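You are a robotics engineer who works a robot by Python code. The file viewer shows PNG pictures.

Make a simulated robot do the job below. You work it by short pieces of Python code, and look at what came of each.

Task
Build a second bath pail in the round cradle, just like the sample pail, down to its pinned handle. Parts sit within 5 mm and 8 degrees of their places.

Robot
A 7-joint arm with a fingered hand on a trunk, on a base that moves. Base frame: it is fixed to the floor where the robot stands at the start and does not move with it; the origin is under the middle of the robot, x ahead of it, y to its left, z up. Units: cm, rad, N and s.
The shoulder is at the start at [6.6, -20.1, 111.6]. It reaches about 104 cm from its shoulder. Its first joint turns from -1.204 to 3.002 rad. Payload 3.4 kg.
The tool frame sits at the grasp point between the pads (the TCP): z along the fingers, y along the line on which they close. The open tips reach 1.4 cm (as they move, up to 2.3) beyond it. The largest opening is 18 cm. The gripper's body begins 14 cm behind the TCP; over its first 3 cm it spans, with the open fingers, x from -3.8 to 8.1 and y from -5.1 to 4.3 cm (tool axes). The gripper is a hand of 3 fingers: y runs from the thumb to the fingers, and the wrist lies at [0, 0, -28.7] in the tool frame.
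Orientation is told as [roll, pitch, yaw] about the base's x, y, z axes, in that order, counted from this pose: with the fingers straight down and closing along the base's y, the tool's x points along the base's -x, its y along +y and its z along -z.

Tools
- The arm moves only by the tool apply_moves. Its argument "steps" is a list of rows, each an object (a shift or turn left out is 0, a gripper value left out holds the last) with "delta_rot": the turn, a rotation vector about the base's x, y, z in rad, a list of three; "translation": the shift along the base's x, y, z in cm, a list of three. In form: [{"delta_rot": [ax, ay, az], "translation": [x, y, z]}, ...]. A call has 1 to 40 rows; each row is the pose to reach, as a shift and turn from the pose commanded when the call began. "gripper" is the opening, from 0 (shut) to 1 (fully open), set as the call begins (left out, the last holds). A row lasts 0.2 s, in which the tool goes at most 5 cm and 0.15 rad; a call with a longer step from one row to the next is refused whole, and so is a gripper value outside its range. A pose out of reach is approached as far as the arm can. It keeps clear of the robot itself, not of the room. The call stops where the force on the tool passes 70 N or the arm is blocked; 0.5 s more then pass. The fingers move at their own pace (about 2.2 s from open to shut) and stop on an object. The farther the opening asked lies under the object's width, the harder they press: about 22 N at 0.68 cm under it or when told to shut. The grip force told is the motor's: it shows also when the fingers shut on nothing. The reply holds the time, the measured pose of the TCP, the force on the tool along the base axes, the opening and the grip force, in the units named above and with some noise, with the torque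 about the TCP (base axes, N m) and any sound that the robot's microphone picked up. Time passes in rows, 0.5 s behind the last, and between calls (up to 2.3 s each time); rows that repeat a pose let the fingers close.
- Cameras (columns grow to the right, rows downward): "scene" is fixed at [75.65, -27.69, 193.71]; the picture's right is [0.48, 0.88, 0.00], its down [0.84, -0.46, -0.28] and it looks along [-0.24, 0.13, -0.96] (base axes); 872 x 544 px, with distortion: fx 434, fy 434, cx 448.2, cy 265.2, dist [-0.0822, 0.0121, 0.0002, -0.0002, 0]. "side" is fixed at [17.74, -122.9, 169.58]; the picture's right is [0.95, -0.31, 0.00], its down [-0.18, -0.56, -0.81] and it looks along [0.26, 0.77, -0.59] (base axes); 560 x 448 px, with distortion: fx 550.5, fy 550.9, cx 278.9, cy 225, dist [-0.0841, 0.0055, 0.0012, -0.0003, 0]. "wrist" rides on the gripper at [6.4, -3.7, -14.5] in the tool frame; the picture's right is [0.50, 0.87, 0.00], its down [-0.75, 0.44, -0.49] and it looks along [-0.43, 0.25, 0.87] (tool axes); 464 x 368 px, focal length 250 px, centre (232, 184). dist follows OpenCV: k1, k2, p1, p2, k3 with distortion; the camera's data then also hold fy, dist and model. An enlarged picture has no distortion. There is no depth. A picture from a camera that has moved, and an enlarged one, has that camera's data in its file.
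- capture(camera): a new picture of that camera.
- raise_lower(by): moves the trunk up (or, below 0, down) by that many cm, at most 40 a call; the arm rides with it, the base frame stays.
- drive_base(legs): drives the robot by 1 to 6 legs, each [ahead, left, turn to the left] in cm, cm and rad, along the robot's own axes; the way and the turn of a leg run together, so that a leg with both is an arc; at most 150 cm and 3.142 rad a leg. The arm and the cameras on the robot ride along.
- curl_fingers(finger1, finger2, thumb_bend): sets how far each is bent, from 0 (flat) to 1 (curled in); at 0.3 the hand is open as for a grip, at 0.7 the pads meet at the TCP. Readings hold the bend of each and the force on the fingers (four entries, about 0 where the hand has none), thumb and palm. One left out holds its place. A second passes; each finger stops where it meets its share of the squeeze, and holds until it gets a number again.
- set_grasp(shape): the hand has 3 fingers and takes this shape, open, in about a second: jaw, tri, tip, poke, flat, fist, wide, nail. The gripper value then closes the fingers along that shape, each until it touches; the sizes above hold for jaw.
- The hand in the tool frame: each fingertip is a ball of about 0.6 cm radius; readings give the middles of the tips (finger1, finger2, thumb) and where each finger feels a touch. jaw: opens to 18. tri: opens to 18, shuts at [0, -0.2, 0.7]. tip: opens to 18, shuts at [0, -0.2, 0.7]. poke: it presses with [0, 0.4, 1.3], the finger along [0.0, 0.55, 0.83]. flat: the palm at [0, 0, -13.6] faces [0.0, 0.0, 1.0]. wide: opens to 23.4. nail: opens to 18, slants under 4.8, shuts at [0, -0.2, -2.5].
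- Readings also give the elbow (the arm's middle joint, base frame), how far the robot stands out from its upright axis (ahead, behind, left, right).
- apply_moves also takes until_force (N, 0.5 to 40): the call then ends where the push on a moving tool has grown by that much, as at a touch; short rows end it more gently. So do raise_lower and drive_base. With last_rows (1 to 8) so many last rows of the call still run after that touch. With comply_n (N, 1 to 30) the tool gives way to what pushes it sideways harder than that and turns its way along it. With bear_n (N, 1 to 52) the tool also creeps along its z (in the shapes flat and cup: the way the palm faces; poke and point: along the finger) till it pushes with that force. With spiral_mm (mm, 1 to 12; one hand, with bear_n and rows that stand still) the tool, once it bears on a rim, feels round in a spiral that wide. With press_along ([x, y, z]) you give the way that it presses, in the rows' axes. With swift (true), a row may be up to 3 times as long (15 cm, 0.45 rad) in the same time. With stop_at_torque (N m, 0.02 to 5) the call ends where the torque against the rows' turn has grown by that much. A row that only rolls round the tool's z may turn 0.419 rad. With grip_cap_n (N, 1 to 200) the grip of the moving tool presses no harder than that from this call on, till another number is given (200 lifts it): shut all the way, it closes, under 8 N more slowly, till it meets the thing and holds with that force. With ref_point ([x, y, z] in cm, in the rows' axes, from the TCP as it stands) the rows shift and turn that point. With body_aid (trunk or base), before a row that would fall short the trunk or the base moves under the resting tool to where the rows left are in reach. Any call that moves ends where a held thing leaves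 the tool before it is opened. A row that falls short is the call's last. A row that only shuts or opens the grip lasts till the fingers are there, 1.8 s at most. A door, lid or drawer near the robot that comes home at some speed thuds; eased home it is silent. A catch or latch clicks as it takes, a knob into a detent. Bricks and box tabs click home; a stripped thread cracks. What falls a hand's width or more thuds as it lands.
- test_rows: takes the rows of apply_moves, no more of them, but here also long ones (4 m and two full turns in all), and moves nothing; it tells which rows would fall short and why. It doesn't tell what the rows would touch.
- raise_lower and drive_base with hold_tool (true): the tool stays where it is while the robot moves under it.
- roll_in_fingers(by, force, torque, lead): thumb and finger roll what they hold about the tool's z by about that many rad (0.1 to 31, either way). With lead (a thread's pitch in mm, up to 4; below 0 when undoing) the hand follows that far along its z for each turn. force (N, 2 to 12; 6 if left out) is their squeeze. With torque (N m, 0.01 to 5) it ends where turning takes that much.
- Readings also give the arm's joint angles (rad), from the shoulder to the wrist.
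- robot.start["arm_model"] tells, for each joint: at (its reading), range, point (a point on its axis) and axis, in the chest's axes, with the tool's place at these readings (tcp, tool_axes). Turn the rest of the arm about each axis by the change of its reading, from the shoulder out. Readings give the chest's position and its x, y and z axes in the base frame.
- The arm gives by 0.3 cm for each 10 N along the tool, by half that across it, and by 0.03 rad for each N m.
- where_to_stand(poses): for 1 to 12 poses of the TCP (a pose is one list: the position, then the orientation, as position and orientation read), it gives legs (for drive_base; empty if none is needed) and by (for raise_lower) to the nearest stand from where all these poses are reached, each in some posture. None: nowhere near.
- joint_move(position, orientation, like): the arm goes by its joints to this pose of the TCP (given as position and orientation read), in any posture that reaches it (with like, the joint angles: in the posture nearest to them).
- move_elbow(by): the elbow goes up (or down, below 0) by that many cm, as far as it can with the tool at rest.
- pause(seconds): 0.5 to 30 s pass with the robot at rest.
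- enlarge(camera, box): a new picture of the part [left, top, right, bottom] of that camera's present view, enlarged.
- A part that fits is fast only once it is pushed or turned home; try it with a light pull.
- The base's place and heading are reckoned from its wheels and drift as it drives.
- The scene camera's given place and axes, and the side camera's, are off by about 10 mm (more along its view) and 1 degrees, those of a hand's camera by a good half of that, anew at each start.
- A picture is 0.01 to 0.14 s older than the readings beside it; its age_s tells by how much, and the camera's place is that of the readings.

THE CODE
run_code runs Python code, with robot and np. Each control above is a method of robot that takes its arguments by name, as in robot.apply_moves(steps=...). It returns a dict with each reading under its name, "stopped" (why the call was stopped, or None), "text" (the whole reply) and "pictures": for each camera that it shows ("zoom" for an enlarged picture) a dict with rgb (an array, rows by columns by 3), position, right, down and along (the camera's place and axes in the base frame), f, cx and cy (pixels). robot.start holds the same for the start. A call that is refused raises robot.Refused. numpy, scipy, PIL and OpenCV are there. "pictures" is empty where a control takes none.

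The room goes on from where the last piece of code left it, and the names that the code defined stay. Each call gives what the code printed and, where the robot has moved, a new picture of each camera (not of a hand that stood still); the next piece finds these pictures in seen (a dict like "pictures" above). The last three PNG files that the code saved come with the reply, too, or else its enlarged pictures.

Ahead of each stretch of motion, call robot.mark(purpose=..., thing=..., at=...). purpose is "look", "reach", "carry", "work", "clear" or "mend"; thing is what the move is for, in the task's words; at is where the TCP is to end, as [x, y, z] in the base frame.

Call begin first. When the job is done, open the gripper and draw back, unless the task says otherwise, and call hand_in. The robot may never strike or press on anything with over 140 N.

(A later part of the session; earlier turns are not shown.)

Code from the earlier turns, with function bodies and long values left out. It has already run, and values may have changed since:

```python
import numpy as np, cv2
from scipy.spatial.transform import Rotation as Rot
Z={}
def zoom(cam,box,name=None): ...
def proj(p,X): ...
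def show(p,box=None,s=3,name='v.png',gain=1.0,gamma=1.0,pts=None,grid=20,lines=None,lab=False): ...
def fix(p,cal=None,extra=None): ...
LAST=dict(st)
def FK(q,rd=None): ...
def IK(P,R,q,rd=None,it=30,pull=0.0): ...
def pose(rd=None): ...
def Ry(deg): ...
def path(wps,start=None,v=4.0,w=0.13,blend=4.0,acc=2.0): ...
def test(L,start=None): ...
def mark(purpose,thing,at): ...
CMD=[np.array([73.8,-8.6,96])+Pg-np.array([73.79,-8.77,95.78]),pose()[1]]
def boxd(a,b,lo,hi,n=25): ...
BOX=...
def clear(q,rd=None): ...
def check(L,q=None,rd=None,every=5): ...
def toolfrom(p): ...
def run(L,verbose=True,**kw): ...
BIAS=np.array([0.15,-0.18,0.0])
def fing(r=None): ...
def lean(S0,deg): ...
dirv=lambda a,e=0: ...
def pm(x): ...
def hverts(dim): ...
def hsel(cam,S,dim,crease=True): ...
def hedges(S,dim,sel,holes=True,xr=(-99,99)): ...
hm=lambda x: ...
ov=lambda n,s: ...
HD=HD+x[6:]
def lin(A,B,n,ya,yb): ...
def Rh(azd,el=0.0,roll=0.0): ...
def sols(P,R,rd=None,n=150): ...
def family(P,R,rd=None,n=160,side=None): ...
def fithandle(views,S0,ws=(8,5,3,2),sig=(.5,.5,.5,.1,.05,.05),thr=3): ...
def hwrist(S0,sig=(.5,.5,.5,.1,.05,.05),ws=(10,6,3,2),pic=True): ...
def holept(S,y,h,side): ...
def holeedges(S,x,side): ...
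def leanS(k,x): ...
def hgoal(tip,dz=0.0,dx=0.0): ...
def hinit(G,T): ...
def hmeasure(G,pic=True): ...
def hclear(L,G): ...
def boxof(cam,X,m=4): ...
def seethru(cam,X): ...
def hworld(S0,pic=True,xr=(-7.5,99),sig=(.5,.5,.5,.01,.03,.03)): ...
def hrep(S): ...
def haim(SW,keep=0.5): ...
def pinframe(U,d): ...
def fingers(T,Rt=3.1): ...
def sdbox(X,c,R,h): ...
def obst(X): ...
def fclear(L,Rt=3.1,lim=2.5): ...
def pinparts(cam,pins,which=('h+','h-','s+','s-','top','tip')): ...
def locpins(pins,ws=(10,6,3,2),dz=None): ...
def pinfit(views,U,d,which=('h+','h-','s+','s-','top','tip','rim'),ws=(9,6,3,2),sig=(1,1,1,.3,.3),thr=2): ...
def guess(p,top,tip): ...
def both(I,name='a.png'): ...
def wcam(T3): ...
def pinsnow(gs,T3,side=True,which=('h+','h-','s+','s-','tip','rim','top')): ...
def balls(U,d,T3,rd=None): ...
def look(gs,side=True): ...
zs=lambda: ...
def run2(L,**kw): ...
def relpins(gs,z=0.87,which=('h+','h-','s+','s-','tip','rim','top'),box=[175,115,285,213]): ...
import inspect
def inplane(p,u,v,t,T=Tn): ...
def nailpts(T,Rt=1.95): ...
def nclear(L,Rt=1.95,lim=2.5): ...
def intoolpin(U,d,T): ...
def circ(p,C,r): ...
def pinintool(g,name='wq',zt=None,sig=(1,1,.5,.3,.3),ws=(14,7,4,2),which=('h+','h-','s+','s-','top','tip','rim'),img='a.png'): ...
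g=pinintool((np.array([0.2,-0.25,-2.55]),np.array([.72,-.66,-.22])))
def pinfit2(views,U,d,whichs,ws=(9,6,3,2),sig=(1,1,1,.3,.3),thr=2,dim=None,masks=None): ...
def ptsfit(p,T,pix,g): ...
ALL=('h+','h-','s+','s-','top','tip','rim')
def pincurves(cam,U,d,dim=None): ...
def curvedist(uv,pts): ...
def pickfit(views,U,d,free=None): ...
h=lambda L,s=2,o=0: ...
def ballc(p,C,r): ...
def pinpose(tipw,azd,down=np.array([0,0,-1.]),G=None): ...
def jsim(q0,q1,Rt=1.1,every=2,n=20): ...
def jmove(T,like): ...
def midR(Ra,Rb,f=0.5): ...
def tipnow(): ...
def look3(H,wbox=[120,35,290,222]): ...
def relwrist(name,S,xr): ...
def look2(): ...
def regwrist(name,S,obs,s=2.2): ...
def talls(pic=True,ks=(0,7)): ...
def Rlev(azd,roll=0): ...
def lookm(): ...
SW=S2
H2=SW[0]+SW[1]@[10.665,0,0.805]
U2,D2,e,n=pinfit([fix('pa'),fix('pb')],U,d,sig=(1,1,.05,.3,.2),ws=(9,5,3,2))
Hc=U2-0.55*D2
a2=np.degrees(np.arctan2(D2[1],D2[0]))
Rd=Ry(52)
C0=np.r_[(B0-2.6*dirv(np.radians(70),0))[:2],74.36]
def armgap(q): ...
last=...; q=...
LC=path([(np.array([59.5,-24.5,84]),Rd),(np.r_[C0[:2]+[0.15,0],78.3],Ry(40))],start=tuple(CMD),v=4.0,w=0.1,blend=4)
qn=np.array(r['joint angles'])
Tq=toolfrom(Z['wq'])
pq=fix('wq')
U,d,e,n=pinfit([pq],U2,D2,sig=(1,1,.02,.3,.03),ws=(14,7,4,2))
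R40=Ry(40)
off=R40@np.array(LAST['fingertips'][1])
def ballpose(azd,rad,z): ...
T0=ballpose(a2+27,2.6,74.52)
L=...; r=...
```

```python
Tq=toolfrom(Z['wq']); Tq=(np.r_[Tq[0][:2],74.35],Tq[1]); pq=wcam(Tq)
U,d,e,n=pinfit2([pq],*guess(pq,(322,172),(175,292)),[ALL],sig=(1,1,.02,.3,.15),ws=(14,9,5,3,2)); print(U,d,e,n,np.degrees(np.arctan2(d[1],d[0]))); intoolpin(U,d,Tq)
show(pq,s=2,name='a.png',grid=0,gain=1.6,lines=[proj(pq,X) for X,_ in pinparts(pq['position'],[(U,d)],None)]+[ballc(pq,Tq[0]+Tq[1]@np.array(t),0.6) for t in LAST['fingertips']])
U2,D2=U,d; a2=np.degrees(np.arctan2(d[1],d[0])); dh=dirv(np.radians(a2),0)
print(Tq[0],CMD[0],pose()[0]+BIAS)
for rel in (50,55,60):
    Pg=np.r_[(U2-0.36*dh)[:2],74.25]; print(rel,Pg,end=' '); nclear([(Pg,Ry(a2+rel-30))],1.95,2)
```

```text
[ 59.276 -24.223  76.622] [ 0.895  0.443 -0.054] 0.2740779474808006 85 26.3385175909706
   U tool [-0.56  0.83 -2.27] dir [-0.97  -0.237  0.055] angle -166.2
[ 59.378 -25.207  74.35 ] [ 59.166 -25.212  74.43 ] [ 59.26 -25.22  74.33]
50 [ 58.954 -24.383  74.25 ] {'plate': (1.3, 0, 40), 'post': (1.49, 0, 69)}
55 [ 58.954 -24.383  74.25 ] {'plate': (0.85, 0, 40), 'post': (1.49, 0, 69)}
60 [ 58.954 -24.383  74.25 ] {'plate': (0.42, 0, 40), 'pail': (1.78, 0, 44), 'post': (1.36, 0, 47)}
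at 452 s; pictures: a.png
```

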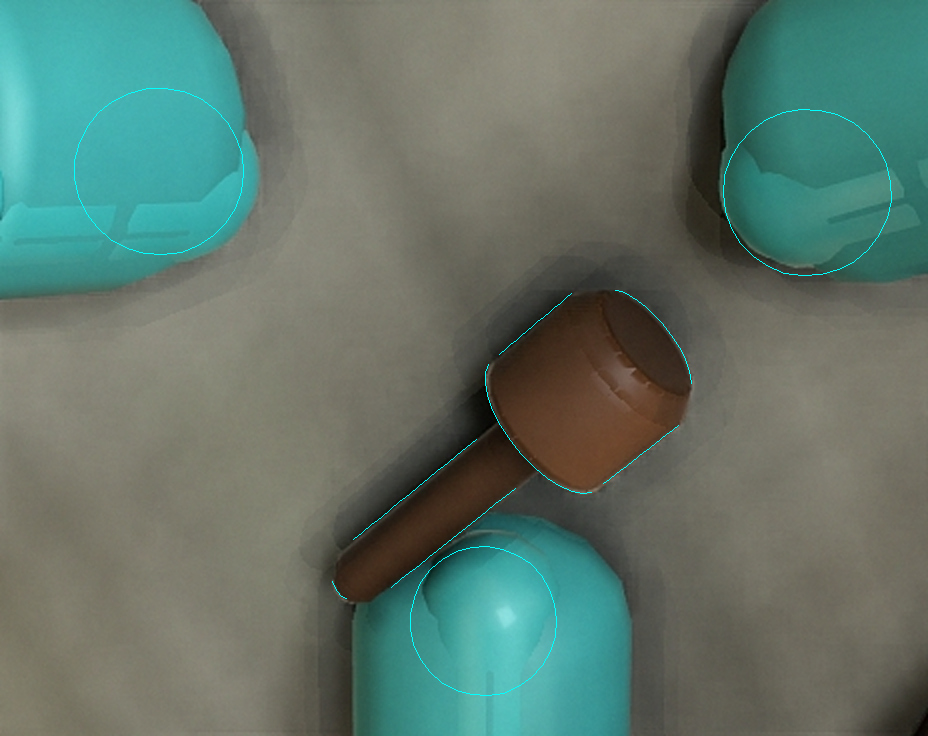

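```python
Rg=Ry(a2+55.5-30); Pg=CMD[0]+np.r_[(U2-0.36*dh)[:2]-Tq[0][:2],0]+[0.08,-0.04,0.06]; print(Pg)
mark('reach','pin',np.r_[Pg[:2],74.25])
L=path([(Pg,Rg)],start=tuple(CMD),v=0.4,w=0.05,acc=0.3)
r=run2(L); fing()
r=run2([(Pg,Rg)]*3,gripper=2.6/18); fing()
zoom('wrist',[175,145,285,232],'wq'); Tq=toolfrom(Z['wq'])
g=pinintool((np.array([-0.3,-0.2,-2.25]),Tq[1].T@D2),sig=(1,1,.08,.3,.1))
```

```text
[ 58.822 -24.428  74.49 ]
t 453.1 P [ 58.79 -24.33  74.43] O [ 0.29  0.   51.57] F [-0.1, 0.0, 0.3] M [0.02, -0.04, 0.03] w 4.0 ff 0.1 stop None
   err [ 0.118 -0.082 -0.06 ] [ 0.18  0.22 -0.27]
   tips [[2.25, 1.35, -2.5], [-2.32, 1.29, -2.53], [0.01, -2.74, -2.45]] ff [0.0, 0.0, 0.1, 0.1, 0.0, 0.0] touch None bend [0.66, 0.66, 0.48] meanF None
t 454.4 P [ 58.8  -24.3   74.45] O [ 0.29  0.06 51.62] F [0.0, 0.8, -1.0] M [-0.03, 0.01, -0.02] w 2.58 ff 0.1 stop None
   err [ 0.128 -0.052 -0.04 ] [ 0.13  0.26 -0.22]
   tips [[1.68, 0.99, -2.41], [-1.75, 1.05, -2.44], [-0.03, -1.99, -2.52]] ff [0.0, 0.0, 0.0, 0.0, 0.0, 0.0] touch None bend [0.7, 0.7, 0.48] meanF [0.06, 0.03, 0.09]
fit 0.24/89 U tool [-0.32 -0.03 -2.14] dir [-0.9   -0.435 -0.011] angle -154.2 tilt -0.6 point [-2.48 -1.07 -2.16]
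Traceback (most recent call last):
  File "code205", line 7, in <module>
    g=pinintool((np.array([-0.3,-0.2,-2.25]),Tq[1].T@D2),sig=(1,1,.08,.3,.1))
  File "code160", line 6, in pinintool
    if img: show(p,s=2,name=img,grid=0,gain=1.7,lines=[proj(p,X) for X,_ in pinparts(p['position'],[(U,d)],None)]+[circ(p,T[0]+T[1]@np.array(t),0.6) for t in LAST['fingertips']])
                                                                                                                   ~~~~^^^^^^^^^^^^^^^^^^^^^^^^^^^^^
TypeError: unsupported operand type(s) for +: 'dict' and 'float'
at 454 s; pictures: scene, wrist, side, 780_zoom.png
```

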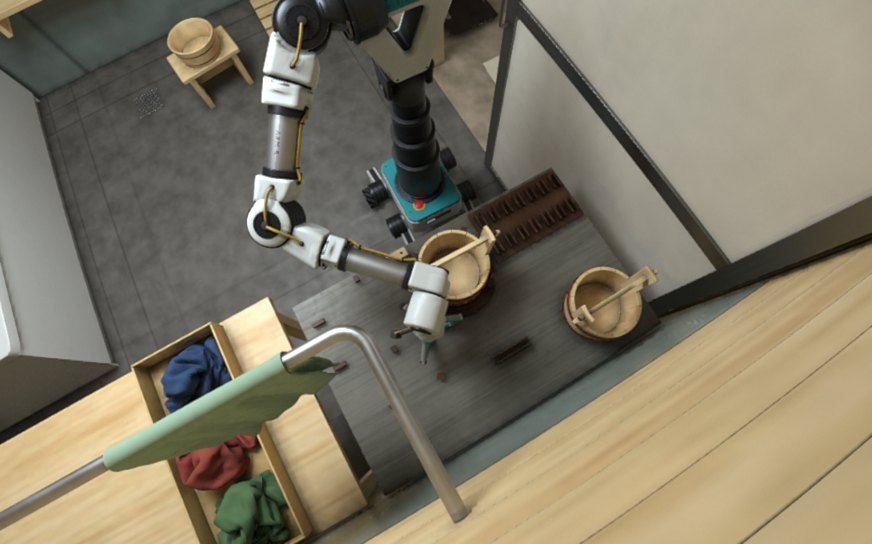

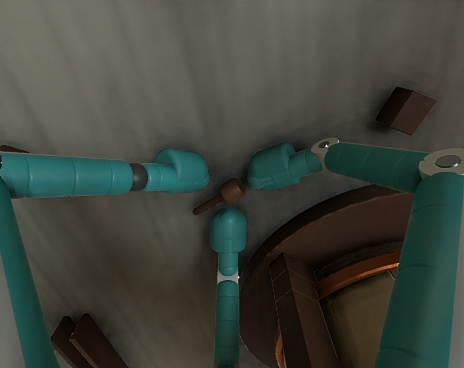

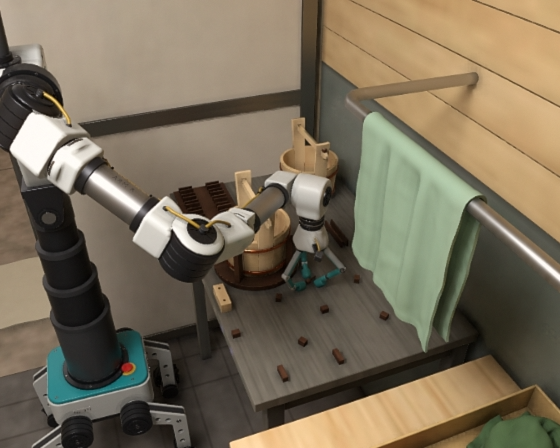

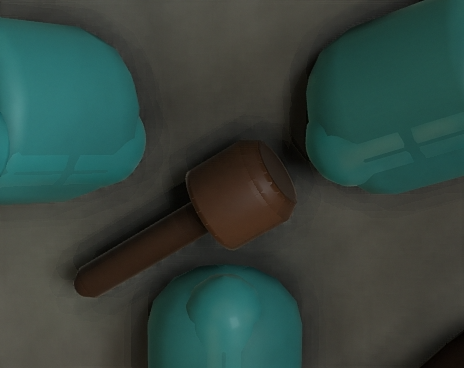

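```python
exec(inspect.getsource(pinintool).replace('[circ(p,','[ballc(p,'))
P0=CMD[0].copy(); s=Rg@[0,0.14,0]
L=[(P0+s*f_-[0,0,z],Rg) for f_,z in ((0.6,0.04),(1,0.12),(1,0.2),(1,0.28),(1,0.36),(1,0.44),(1,0.52))]
r=run(L,until_force=2.5); fing()
zoom('wrist',[175,145,285,232],'wq'); g=pinintool((np.array([-0.32,-0.15,-2.41]),g[1]),sig=(1,1,.05,.3,.1),img=None)
if np.linalg.norm(g[0][:2]-[-0.33,-0.18])<0.22:
    r=run([tuple(CMD)]*5,gripper=0.0,grip_cap_n=5,bear_n=3); fing()
zoom('wrist',[175,145,285,232],'wq'); show(Z['wq'],s=2,name='a.png',gain=1.7)
```

```text
t 456.1 P [ 58.65 -24.35  74.3 ] O [ 0.29  0.06 51.62] F [-0.1, 0.1, 0.6] M [-0.01, 0.0, 0.0] w 2.65 ff 0.1 stop stopped in row 6: the force on the tool changed by as much as was asked; the commanded pose now lies on the row's line, as far along as the tool got
   err [ 0.088 -0.188  0.   ] [ 0.13  0.26 -0.22]
   tips [[1.68, 0.99, -2.41], [-1.75, 1.05, -2.44], [0.01, -1.95, -2.51]] ff [0.0, 0.0, 0.0, 0.0, 0.3, 0.0] touch None bend [0.7, 0.7, 0.48] meanF None
fit 0.36/14 U tool [-0.27 -0.12 -2.41] dir [ 0.758 -0.62  -0.204] angle -39.3 tilt -11.8 point [ 1.55 -1.61 -2.9 ]
t 458.8 P [ 58.54 -24.17  74.1 ] O [ 0.17 -0.06 51.62] F [-1.4, -0.2, 1.6] M [-0.03, -0.04, 0.01] w 1.17 ff 5.1 stop None
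   err [0. 0. 0.] [0. 0. 0.]
   tips [[0.96, 0.65, -2.42], [-0.94, 0.44, -2.62], [0.0, -1.08, -2.64]] ff [4.5, 4.8, 0.0, 0.0, 3.4, 0.0] touch [[0.67, 0.49, -2.47], [-0.62, 0.4, -2.49], [-0.14, -0.8, -2.42]] bend [0.73, 0.73, 0.48] meanF [-0.7, -0.3, 3.63]
at 459 s; pictures: scene, wrist, side, a.png
```

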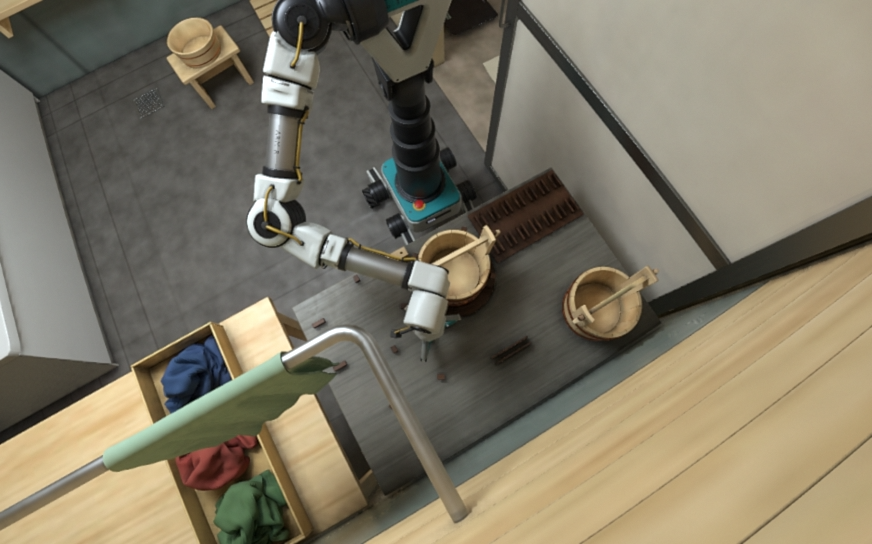

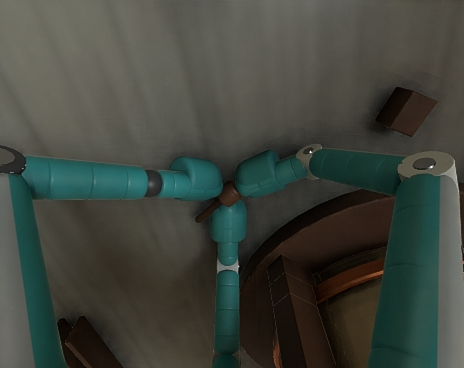

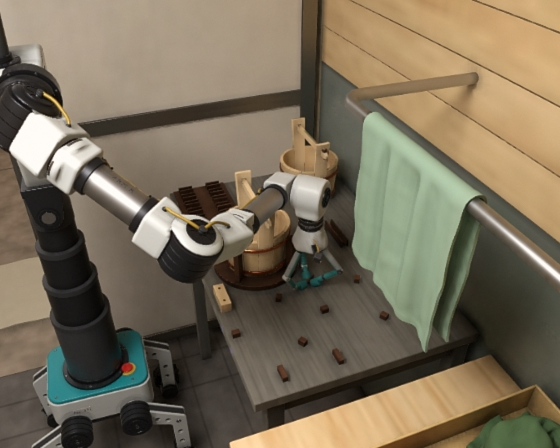

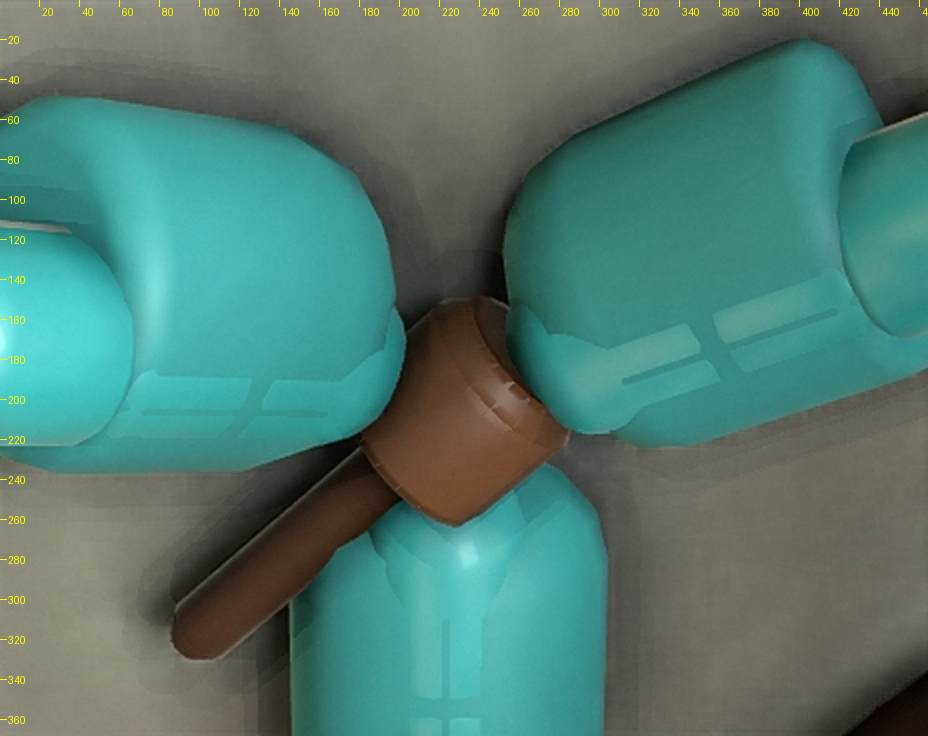

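```python
P0=CMD[0].copy(); R0=CMD[1]
L=[(P0+[0.1*max(0,z-1),-0.15*max(0,z-1),z],R0) for z in (0.4,1.1,1.9,2.7,3.5,4.2,4.6)]
mark('carry','pin',H2+[0,2.5,1.6])
r=run(L); fing()
zoom('wrist',[175,145,285,232],'wq'); zoom('side',[278,240,344,293],'ns'); Tq=toolfrom(Z['wq']); pq=fix('wq'); ps=fix('ns')
for U0,an,tl in (((-0.3,-0.1,-2.5),-163,0),((-0.35,-0.05,-2.45),-165,0.1)):
    d0=np.array([np.cos(np.radians(an)),np.sin(np.radians(an)),tl]); d0/=np.linalg.norm(d0)
    U,d,e,n=pinfit2([pq],Tq[0]+Tq[1]@U0,Tq[1]@d0,[ALL],ws=(14,9,6,3,2)); print(e,n); intoolpin(U,d,Tq)
both([show(p,s=s,name=None,grid=20,gain=1.7,lines=[proj(p,X) for X,_ in pinparts(p['position'],[(U,d)],None)]) for p,s in ((pq,2),(ps,1.7))])
```

```text
t 460.7 P [ 58.97 -24.74  78.56] O [ 0.17  0.06 51.62] F [0.5, -0.4, -0.8] M [0.0, 0.0, -0.01] w 1.16 ff 4.9 stop None
   err [ 0.07 -0.03 -0.14] [-0.09  0.07 -0.  ]
   tips [[0.96, 0.65, -2.42], [-0.91, 0.5, -2.45], [0.0, -1.08, -2.64]] ff [3.8, 4.6, 0.0, 0.1, 2.0, 0.1] touch [[0.61, 0.54, -2.5], [-0.62, 0.34, -2.52], [-0.16, -0.71, -2.54]] bend [0.73, 0.73, 0.48] meanF None
0.23318898996381798 54
   U tool [-0.43 -0.08 -2.39] dir [-0.965 -0.262  0.014] angle -164.8
0.23918507572421485 54
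   U tool [-0.44 -0.08 -2.38] dir [-0.965 -0.262  0.014] angle -164.8
at 461 s; pictures: scene, wrist, side, a.png
```

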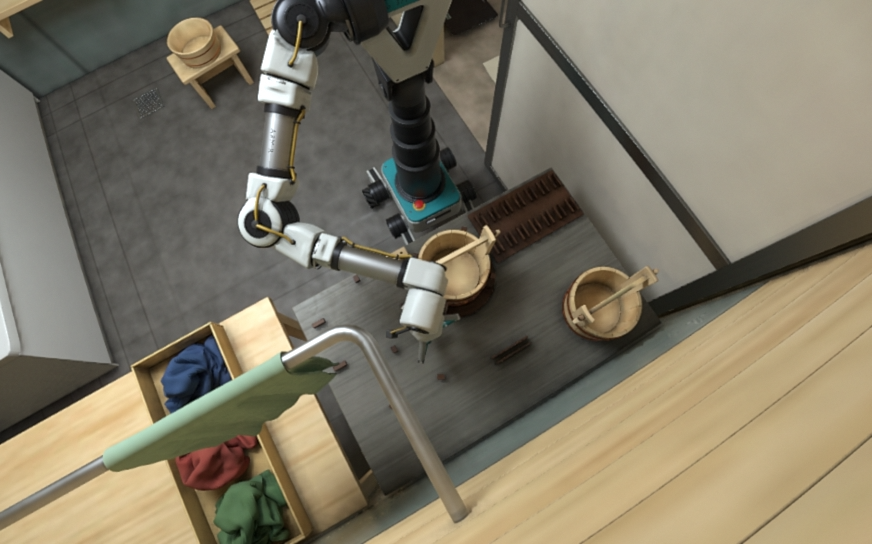

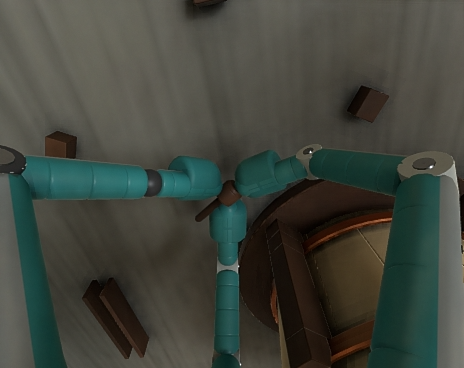

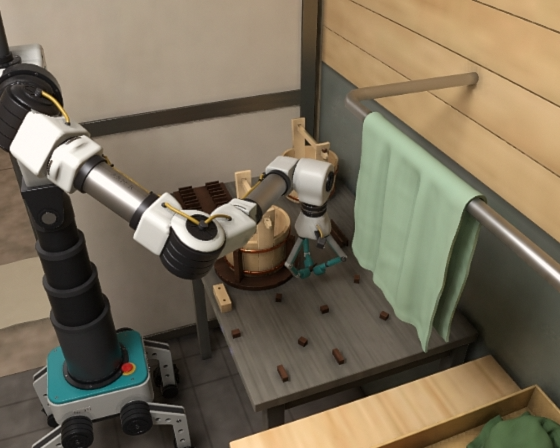

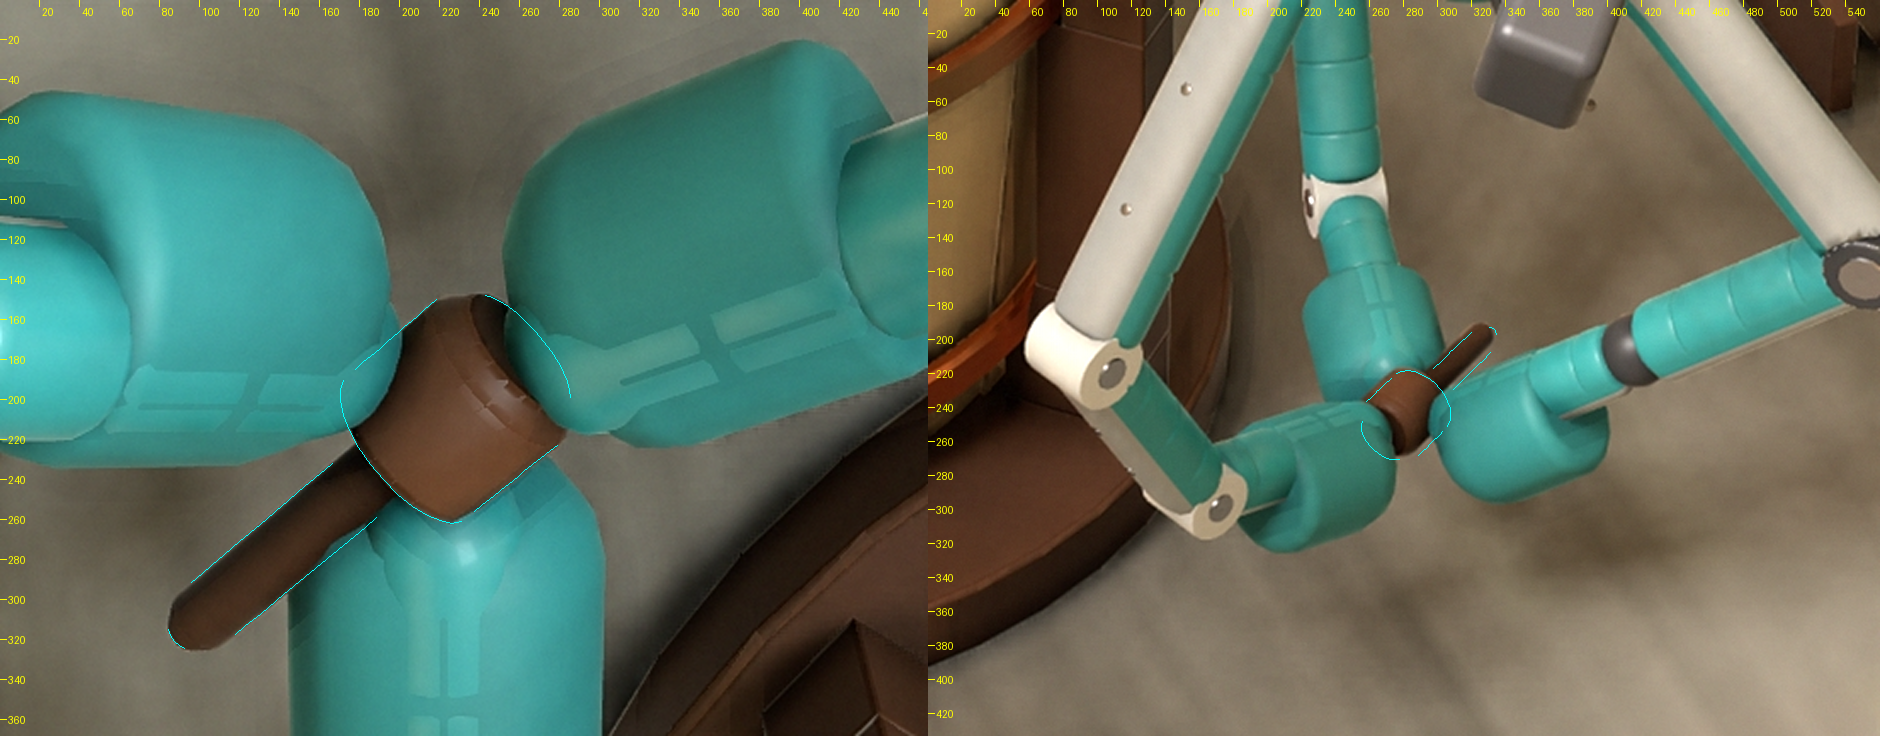

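```python
GU,GD=np.array([-0.43,-0.08,-2.41]),np.array([-0.965,-0.262,0.014]); GD/=np.linalg.norm(GD)
P0,R0=CMD[0].copy(),CMD[1]
for az in (91.5,88):
    T=pinpose(H2+[0,0,2.5],az); Tin=pinpose(H2-[0,0,1.2],az); print(az,T[0].round(2),np.degrees(Rot.from_matrix(T[1]@R0.T).magnitude())); nclear([T,Tin],1.1)
    last=-99
    for a,m,q,el in family(*T,n=100):
        if a-last>14 and m>0.03: print('   %.0f m %.2f'%(a,m),q.round(2),el.round(0),{k:round(float(d),1) for k,d in clear(q).items() if d<6}); last=a
az=90
T=pinpose(H2+[0,0,2.5],az); Tin=pinpose(H2-[0,0,1.2],az)
for wp in ([(np.array([56,-30,90.]),midR(R0,T[1],0.08)),(np.array([50,-29,100.]),midR(R0,T[1],0.5))],[(np.array([55,-31,92.]),midR(R0,T[1],0.1)),(np.array([47,-30,101.]),midR(R0,T[1],0.55))]):
    L=path(wp+[(T[0]+[0,-3.0,1.5],T[1]),(T[0],T[1],2.0)],start=(P0,R0),v=4.0,w=0.125,blend=6)
    print(len(L),test(L+[Tin])); nclear(L,1.1,5); check(L,every=3)
```

```text
91.5 [ 48.68 -20.51 102.14] 141.45014726678255
{'tall': (0.09, 1, 28), 'handle': (-0.23, 1, 28)}
   39 m 0.06 [ 1.77  0.96 -2.51  1.33 -2.69 -1.44 -0.98] [ 26. -51. 130.] {'fore-towel': 3.1, 'hand-towel': 3.6}
   65 m 0.34 [ 1.43  1.15 -2.22  1.47  0.23  1.34  2.06] [ 20. -55. 123.] {'fore-towel': 3.1, 'hand-towel': 3.6}
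   79 m 0.67 [ 1.04  1.18 -1.67  1.42  0.01  1.34  2.23] [ 17. -55. 119.] {'fore-towel': 3.1, 'hand-towel': 3.6}
   98 m 0.16 [ 0.53  1.07 -0.58  1.51  2.7  -1.39 -0.31] [ 14. -54. 112.] {'fore-towel': 3.1, 'hand-towel': 3.6}
   114 m 0.38 [ 0.39  0.94 -0.59  1.31 -0.54  1.48  2.62] [ 14. -51. 107.] {'fore-towel': 3.1, 'hand-towel': 3.6}
   143 m 0.15 [ 0.31  0.63 -0.08  1.25 -0.96  1.72  2.85] [ 14. -43.  99.] {'fore-towel': 3.1, 'hand-towel': 3.6}
   159 m 0.12 [ 0.31  0.44  0.33  1.6   2.03 -1.89  0.2 ] [ 15. -38.  96.] {'fore-towel': 3.1, 'hand-towel': 3.6}
88 [ 48.83 -20.51 102.14] 143.79922708837816
{'tall': (0.12, 1, 52), 'handle': (-0.24, 1, 28)}
   40 m 0.05 [ 1.79  1.   -2.51  1.38 -2.67 -1.38 -1.  ] [ 25. -52. 130.] {'fore-towel': 4.7, 'hand-towel': 5.0}
   70 m 0.54 [ 1.29  1.21 -2.03  1.51  0.18  1.27  2.1 ] [ 18. -56. 122.] {'fore-towel': 4.7, 'hand-towel': 5.0}
   94 m 0.10 [ 0.52  1.13 -0.64  1.55  2.77 -1.3  -0.35] [ 13. -55. 113.] {'fore-towel': 4.7, 'hand-towel': 5.0}
   111 m 0.40 [ 0.34  0.98 -0.59  1.38 -0.49  1.39  2.6 ] [ 12. -52. 107.] {'fore-towel': 4.7, 'hand-towel': 5.1}
   129 m 0.23 [ 0.26  0.79 -0.26  1.33 -0.76  1.52  2.77] [ 12. -47. 102.] {'fore-towel': 4.7, 'hand-towel': 5.1}
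   143 m 0.13 [ 0.25  0.63 -0.04  1.31 -0.97  1.66  2.87] [ 13. -43.  99.] {'fore-towel': 4.7, 'hand-towel': 5.1}
   158 m 0.19 [ 0.26  0.44  0.35  1.66  2.03 -1.82  0.2 ] [ 13. -38.  96.] {'fore-towel': 4.7, 'hand-towel': 5.0}
25 every row is in reach
fingertips at the last pose, as now bent (base frame): [[49.0, -22.9, 99.5], [49.4, -22.9, 97.6], [47.6, -23.0, 98.1]]
{'pail': (2.49, 0, 44), 'post': (1.88, 0, 42), 'tall': (0.91, 24, 32), 'handle': (2.58, 24, 40)}
0 [ 58.8 -25.4  79.7] [ 0.95  0.74 -1.17  1.62  1.13 -1.54 -1.66] elb [ 28. -44. 111.] wr [ 59. -26. 108.] 0.000
3 [ 56.2 -29.6  89.2] [ 1.04  0.85 -1.05  1.68  1.37 -1.74 -1.61] elb [ 27. -48. 115.] wr [ 60. -32. 118.] 0.000
6 [ 54.  -29.7  93.4] [ 1.12  0.84 -1.    1.51  1.64 -1.88 -1.45] elb [ 28. -47. 117.] wr [ 63. -37. 120.] 0.000
9 [ 51.9 -29.3  96.9] [ 1.17  0.85 -1.    1.34  1.9  -1.95 -1.26] elb [ 28. -48. 118.] wr [ 64. -42. 119.] 0.000
12 [ 50.1 -28.8  99.9] [ 1.16  0.89 -0.98  1.24  2.15 -1.97 -1.04] elb [ 27. -49. 119.] wr [ 64. -47. 117.] 0.000
15 [ 49.6 -27.3 101.1] [ 1.06  0.92 -0.9   1.18  2.34 -1.92 -0.81] elb [ 25. -50. 117.] wr [ 62. -50. 113.] 0.000
18 [ 49.2 -25.7 102.2] [ 0.91  1.   -0.82  1.24  2.54 -1.76 -0.58] elb [ 21. -52. 115.] wr [ 57. -52. 109.] 0.000
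21 [ 48.9 -24.1 103.2] [ 0.72  1.12 -0.77  1.4   2.75 -1.51 -0.42] elb [ 16. -54. 115.] wr [ 51. -53. 105.] 0.000
24 [ 48.7 -20.5 102.1] [ 0.62  1.14 -0.75  1.51  2.8  -1.33 -0.38] elb [ 15. -55. 114.] wr [ 49. -49. 103.] 0.000
{'fore-rail': 2.9, 'fore-towel': -5.5, 'fore-tallA': 6.7, 'hand-rail': 3.4, 'hand-towel': -5.0, 'hand-pail': 1.1, 'hand-tallA': 3.4}
25 every row is in reach
fingertips at the last pose, as now bent (base frame): [[49.0, -22.9, 99.5], [49.4, -22.9, 97.6], [47.6, -23.0, 98.1]]
{'pail': (2.48, 0, 44), 'post': (1.85, 0, 42), 'tall': (0.91, 24, 32), 'handle': (2.58, 24, 40)}
0 [ 58.7 -25.4  79.7] [ 0.95  0.74 -1.17  1.62  1.13 -1.54 -1.66] elb [ 28. -44. 111.] wr [ 59. -26. 108.] 0.000
3 [ 55.8 -29.7  89.2] [ 1.04  0.86 -1.05  1.69  1.37 -1.74 -1.6 ] elb [ 26. -48. 115.] wr [ 59. -32. 118.] 0.000
6 [ 52.9 -30.7  94.3] [ 1.12  0.88 -1.    1.56  1.66 -1.88 -1.45] elb [ 27. -49. 118.] wr [ 62. -38. 121.] 0.000
9 [ 50.3 -30.4  97.2] [ 1.15  0.9  -0.99  1.41  1.92 -1.94 -1.26] elb [ 27. -49. 119.] wr [ 63. -43. 120.] 0.000
12 [ 47.8 -30.1 100.1] [ 1.12  0.96 -0.96  1.33  2.17 -1.96 -1.04] elb [ 25. -51. 119.] wr [ 61. -48. 118.] 0.000
15 [ 47.4 -28.5 101.6] [ 1.03  0.99 -0.9   1.26  2.37 -1.91 -0.81] elb [ 23. -51. 118.] wr [ 60. -52. 114.] 0.000
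18 [ 48.  -26.4 102.5] [ 0.91  1.04 -0.85  1.28  2.57 -1.75 -0.6 ] elb [ 20. -53. 116.] wr [ 56. -53. 109.] 0.000
21 [ 48.5 -24.2 103.3] [ 0.73  1.14 -0.8   1.4   2.77 -1.5  -0.43] elb [ 16. -55. 116.] wr [ 51. -53. 105.] 0.000
24 [ 48.7 -20.5 102.1] [ 0.64  1.14 -0.78  1.51  2.81 -1.33 -0.39] elb [ 15. -55. 115.] wr [ 49. -49. 103.] 0.000
{'fore-rail': 1.9, 'fore-towel': -5.5, 'fore-tallA': 6.7, 'hand-rail': 2.4, 'hand-towel': -5.0, 'hand-pail': 1.1, 'hand-tallA': 3.4}
at 461 s; pictures: scene, wrist, side
```

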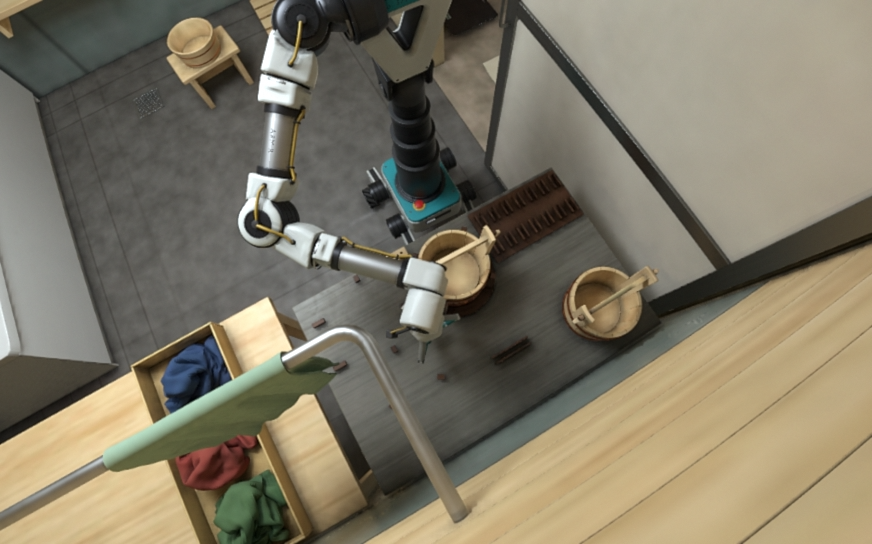

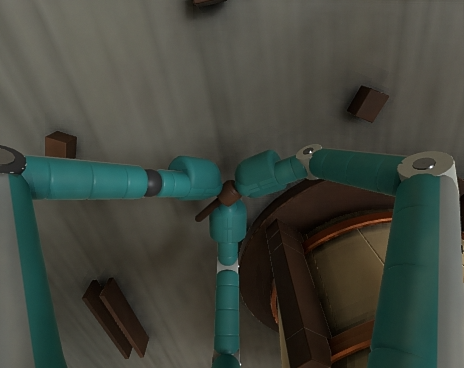

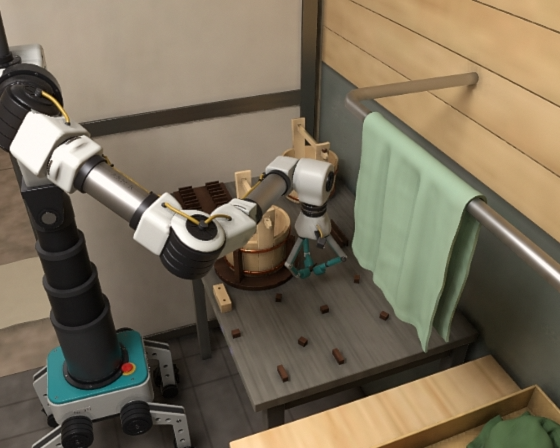

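```python
def swing(a,b):
    c=np.cross(a,b); s=np.linalg.norm(c); return np.eye(3) if s<1e-9 else Rot.from_rotvec(c/s*np.arctan2(s,a@b)).as_matrix()
def swingtwist(Ra,Rb,f,ft=None,bias=np.zeros(3)):
    za,zb=Ra[:,2],Rb[:,2]; S=swing(za,zb); tw=Rot.from_matrix((S@Ra).T@Rb).as_rotvec()[2]
    z=Rot.from_rotvec(f*Rot.from_matrix(S).as_rotvec()).as_matrix()@za; z2=z+bias; z2/=np.linalg.norm(z2)
    return swing(z,z2)@swing(za,z)@Ra@Rot.from_rotvec([0,0,tw*(f if ft is None else ft)]).as_matrix()
az=89.5
T=pinpose(H2+[0,0,2.5],az); Tin=pinpose(H2-[0,0,1.2],az)
wp=[(np.array(p,float),swingtwist(R0,T[1],f_,ft,np.array([b,0,0]))) for p,f_,ft,b in (((57.5,-29,86),0.05,0.03,0.08),((54,-31,93),0.25,0.22,0.16),((51,-30,99),0.5,0.48,0.15),((49.5,-27.5,102.5),0.76,0.75,0.1))]
L=path(wp+[(T[0]+[0,-2.5,1.5],T[1]),(T[0],T[1],2.0)],start=(P0,R0),v=4.0,w=0.125,blend=5)
print(len(L),test(L+[Tin])); nclear(L,1.1,5); check(L,every=3)
# the hand's own parts against towel and rail
print(min(min(boxd(x[:3],x[:3]+1e-3,*BOX['towel'])-x[3] for x in nailpts(t,1.1)) for t in L))
```

```text
27 every row is in reach
fingertips at the last pose, as now bent (base frame): [[49.0, -22.9, 99.5], [49.4, -22.9, 97.6], [47.6, -23.0, 98.1]]
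{'pail': (2.42, 0, 44), 'post': (1.81, 0, 42), 'tall': (0.92, 26, 32), 'handle': (2.58, 26, 40)}
0 [ 58.8 -25.5  79.7] [ 0.94  0.76 -1.17  1.65  1.11 -1.52 -1.66] elb [ 27. -45. 111.] wr [ 59. -26. 108.] 0.000
3 [ 56.7 -29.5  87.7] [ 0.91  0.99 -1.    1.86  1.28 -1.48 -1.54] elb [ 22. -51. 115.] wr [ 54. -34. 116.] 0.000
6 [ 54.4 -30.8  92.3] [ 0.82  1.17 -0.85  1.95  1.5  -1.33 -1.35] elb [ 16. -55. 118.] wr [ 50. -41. 119.] 0.000
9 [ 52.7 -30.6  95.6] [ 0.78  1.26 -0.77  1.91  1.77 -1.26 -1.19] elb [ 14. -57. 120.] wr [ 49. -46. 120.] 0.000
12 [ 51.3 -30.1  98.5] [ 0.73  1.34 -0.72  1.88  2.03 -1.18 -1.05] elb [ 11. -58. 121.] wr [ 47. -49. 119.] 0.000
15 [ 50.4 -29.  100.4] [ 0.71  1.34 -0.7   1.78  2.27 -1.21 -0.91] elb [ 11. -58. 121.] wr [ 47. -52. 117.] 0.000
18 [ 49.7 -27.7 102.1] [ 0.67  1.33 -0.7   1.7   2.49 -1.22 -0.76] elb [ 11. -58. 121.] wr [ 47. -54. 114.] 0.000
21 [ 49.2 -25.6 103. ] [ 0.66  1.26 -0.71  1.58  2.65 -1.31 -0.58] elb [ 13. -57. 118.] wr [ 48. -54. 110.] 0.000
24 [ 48.8 -23.  103.4] [ 0.6   1.17 -0.69  1.5   2.79 -1.37 -0.38] elb [ 14. -55. 115.] wr [ 49. -52. 105.] 0.000
26 [ 48.8 -20.5 102.1] [ 0.59  1.13 -0.71  1.52  2.79 -1.32 -0.37] elb [ 14. -55. 114.] wr [ 49. -49. 103.] 0.000
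{'fore-towel': 3.3, 'fore-tallA': 6.6, 'hand-towel': 3.7, 'hand-pail': 1.1, 'hand-tallA': 3.2}
4.086791868037843
at 461 s; pictures: scene, wrist, side
```

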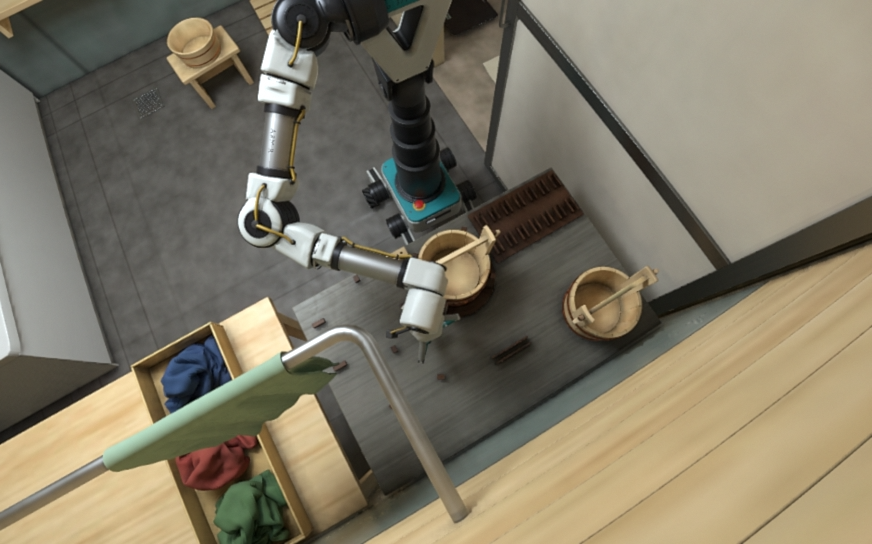

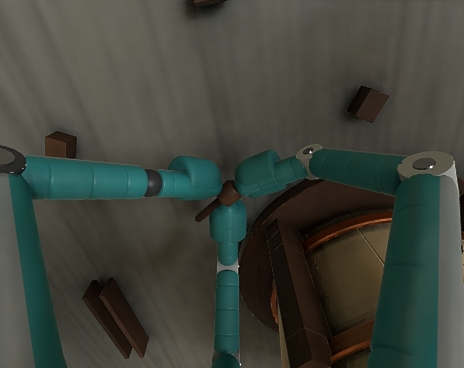

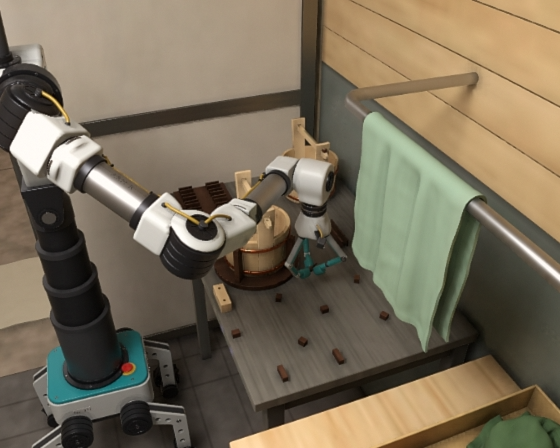

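```python
T=pinpose(H2+[0,-0.5,1.9],az)
L=path(wp+[(T[0]+[0,-2.3,1.6],T[1]),(T[0],T[1],1.5)],start=(P0,R0),v=4.0,w=0.125,blend=5)
t_=test(L+[Tin]); print(len(L),t_); assert t_.startswith('every'); nclear(L,1.1,3)
r=run(L+[L[-1]]); fing(); print(r['joint angles'],r['elbow'],r['chest position'])
def look4(wbox=[150,140,290,251],ov=True):
    tp,U,d=tipnow(); pts=[H2+[a,b,c] for a in (-3,3) for b in (-3,3) for c in (-2,6)]
    zoom('scene',boxof('scene',pts,1),'is'); zoom('side',boxof('side',pts,1),'id'); zoom('wrist',wbox,'iw'); zoom('wrist',[175,145,285,232],'wq')
    for n,s in (('is',1.5),('id',2),('iw',2.2)):
        p=fix(n); L=[proj(p,X) for X,_ in pinparts(p['position'],[(U,d)],None)]+[proj(p,X) for X,_ in hedges(SW,HD,hsel(p['position'],SW,HD))]
        show(p,s=s,name={'is':'a.png','id':'b.png','iw':'c.png'}[n],grid=40,gain=1.5,lines=L if ov else None)
look4(); print(tipnow(),H2)
```

```text
27 every row is in reach
fingertips at the last pose, as now bent (base frame): [[49.0, -22.9, 99.5], [49.4, -22.9, 97.6], [47.6, -23.0, 98.1]]
{'pail': (2.42, 0, 44), 'post': (1.81, 0, 42), 'tall': (0.93, 26, 32), 'handle': (2.1, 26, 32)}
t 466.6 P [ 48.83 -20.9  101.38] O [87.83 74.83 -2.41] F [0.0, -0.5, -0.5] M [-0.02, 0.02, 0.0] w 1.11 ff 4.8 stop None
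   err [ 0.215 -0.073 -0.156] [0.24 0.03 0.18]
   tips [[0.99, 0.66, -2.56], [-1.0, 0.57, -2.5], [0.0, -1.08, -2.64]] ff [4.1, 4.8, 0.0, 0.0, 1.7, 0.0] touch [[0.47, 0.42, -2.44], [-0.57, 0.4, -2.47], [-0.01, -0.6, -2.62]] bend [0.73, 0.73, 0.48] meanF None
[0.489, 1.096, -0.572, 1.534, 2.721, -1.347, -0.33] [13.61, -53.43, 112.53] [0.85, -0.82, 128.19]
(array([ 49.001, -23.484,  98.568]), array([ 49.002, -23.494, 100.968]), array([-0.   ,  0.004, -1.   ])) [ 48.779 -22.923  96.834]
at 467 s; pictures: scene, wrist, side, a.png, b.png, c.png
```

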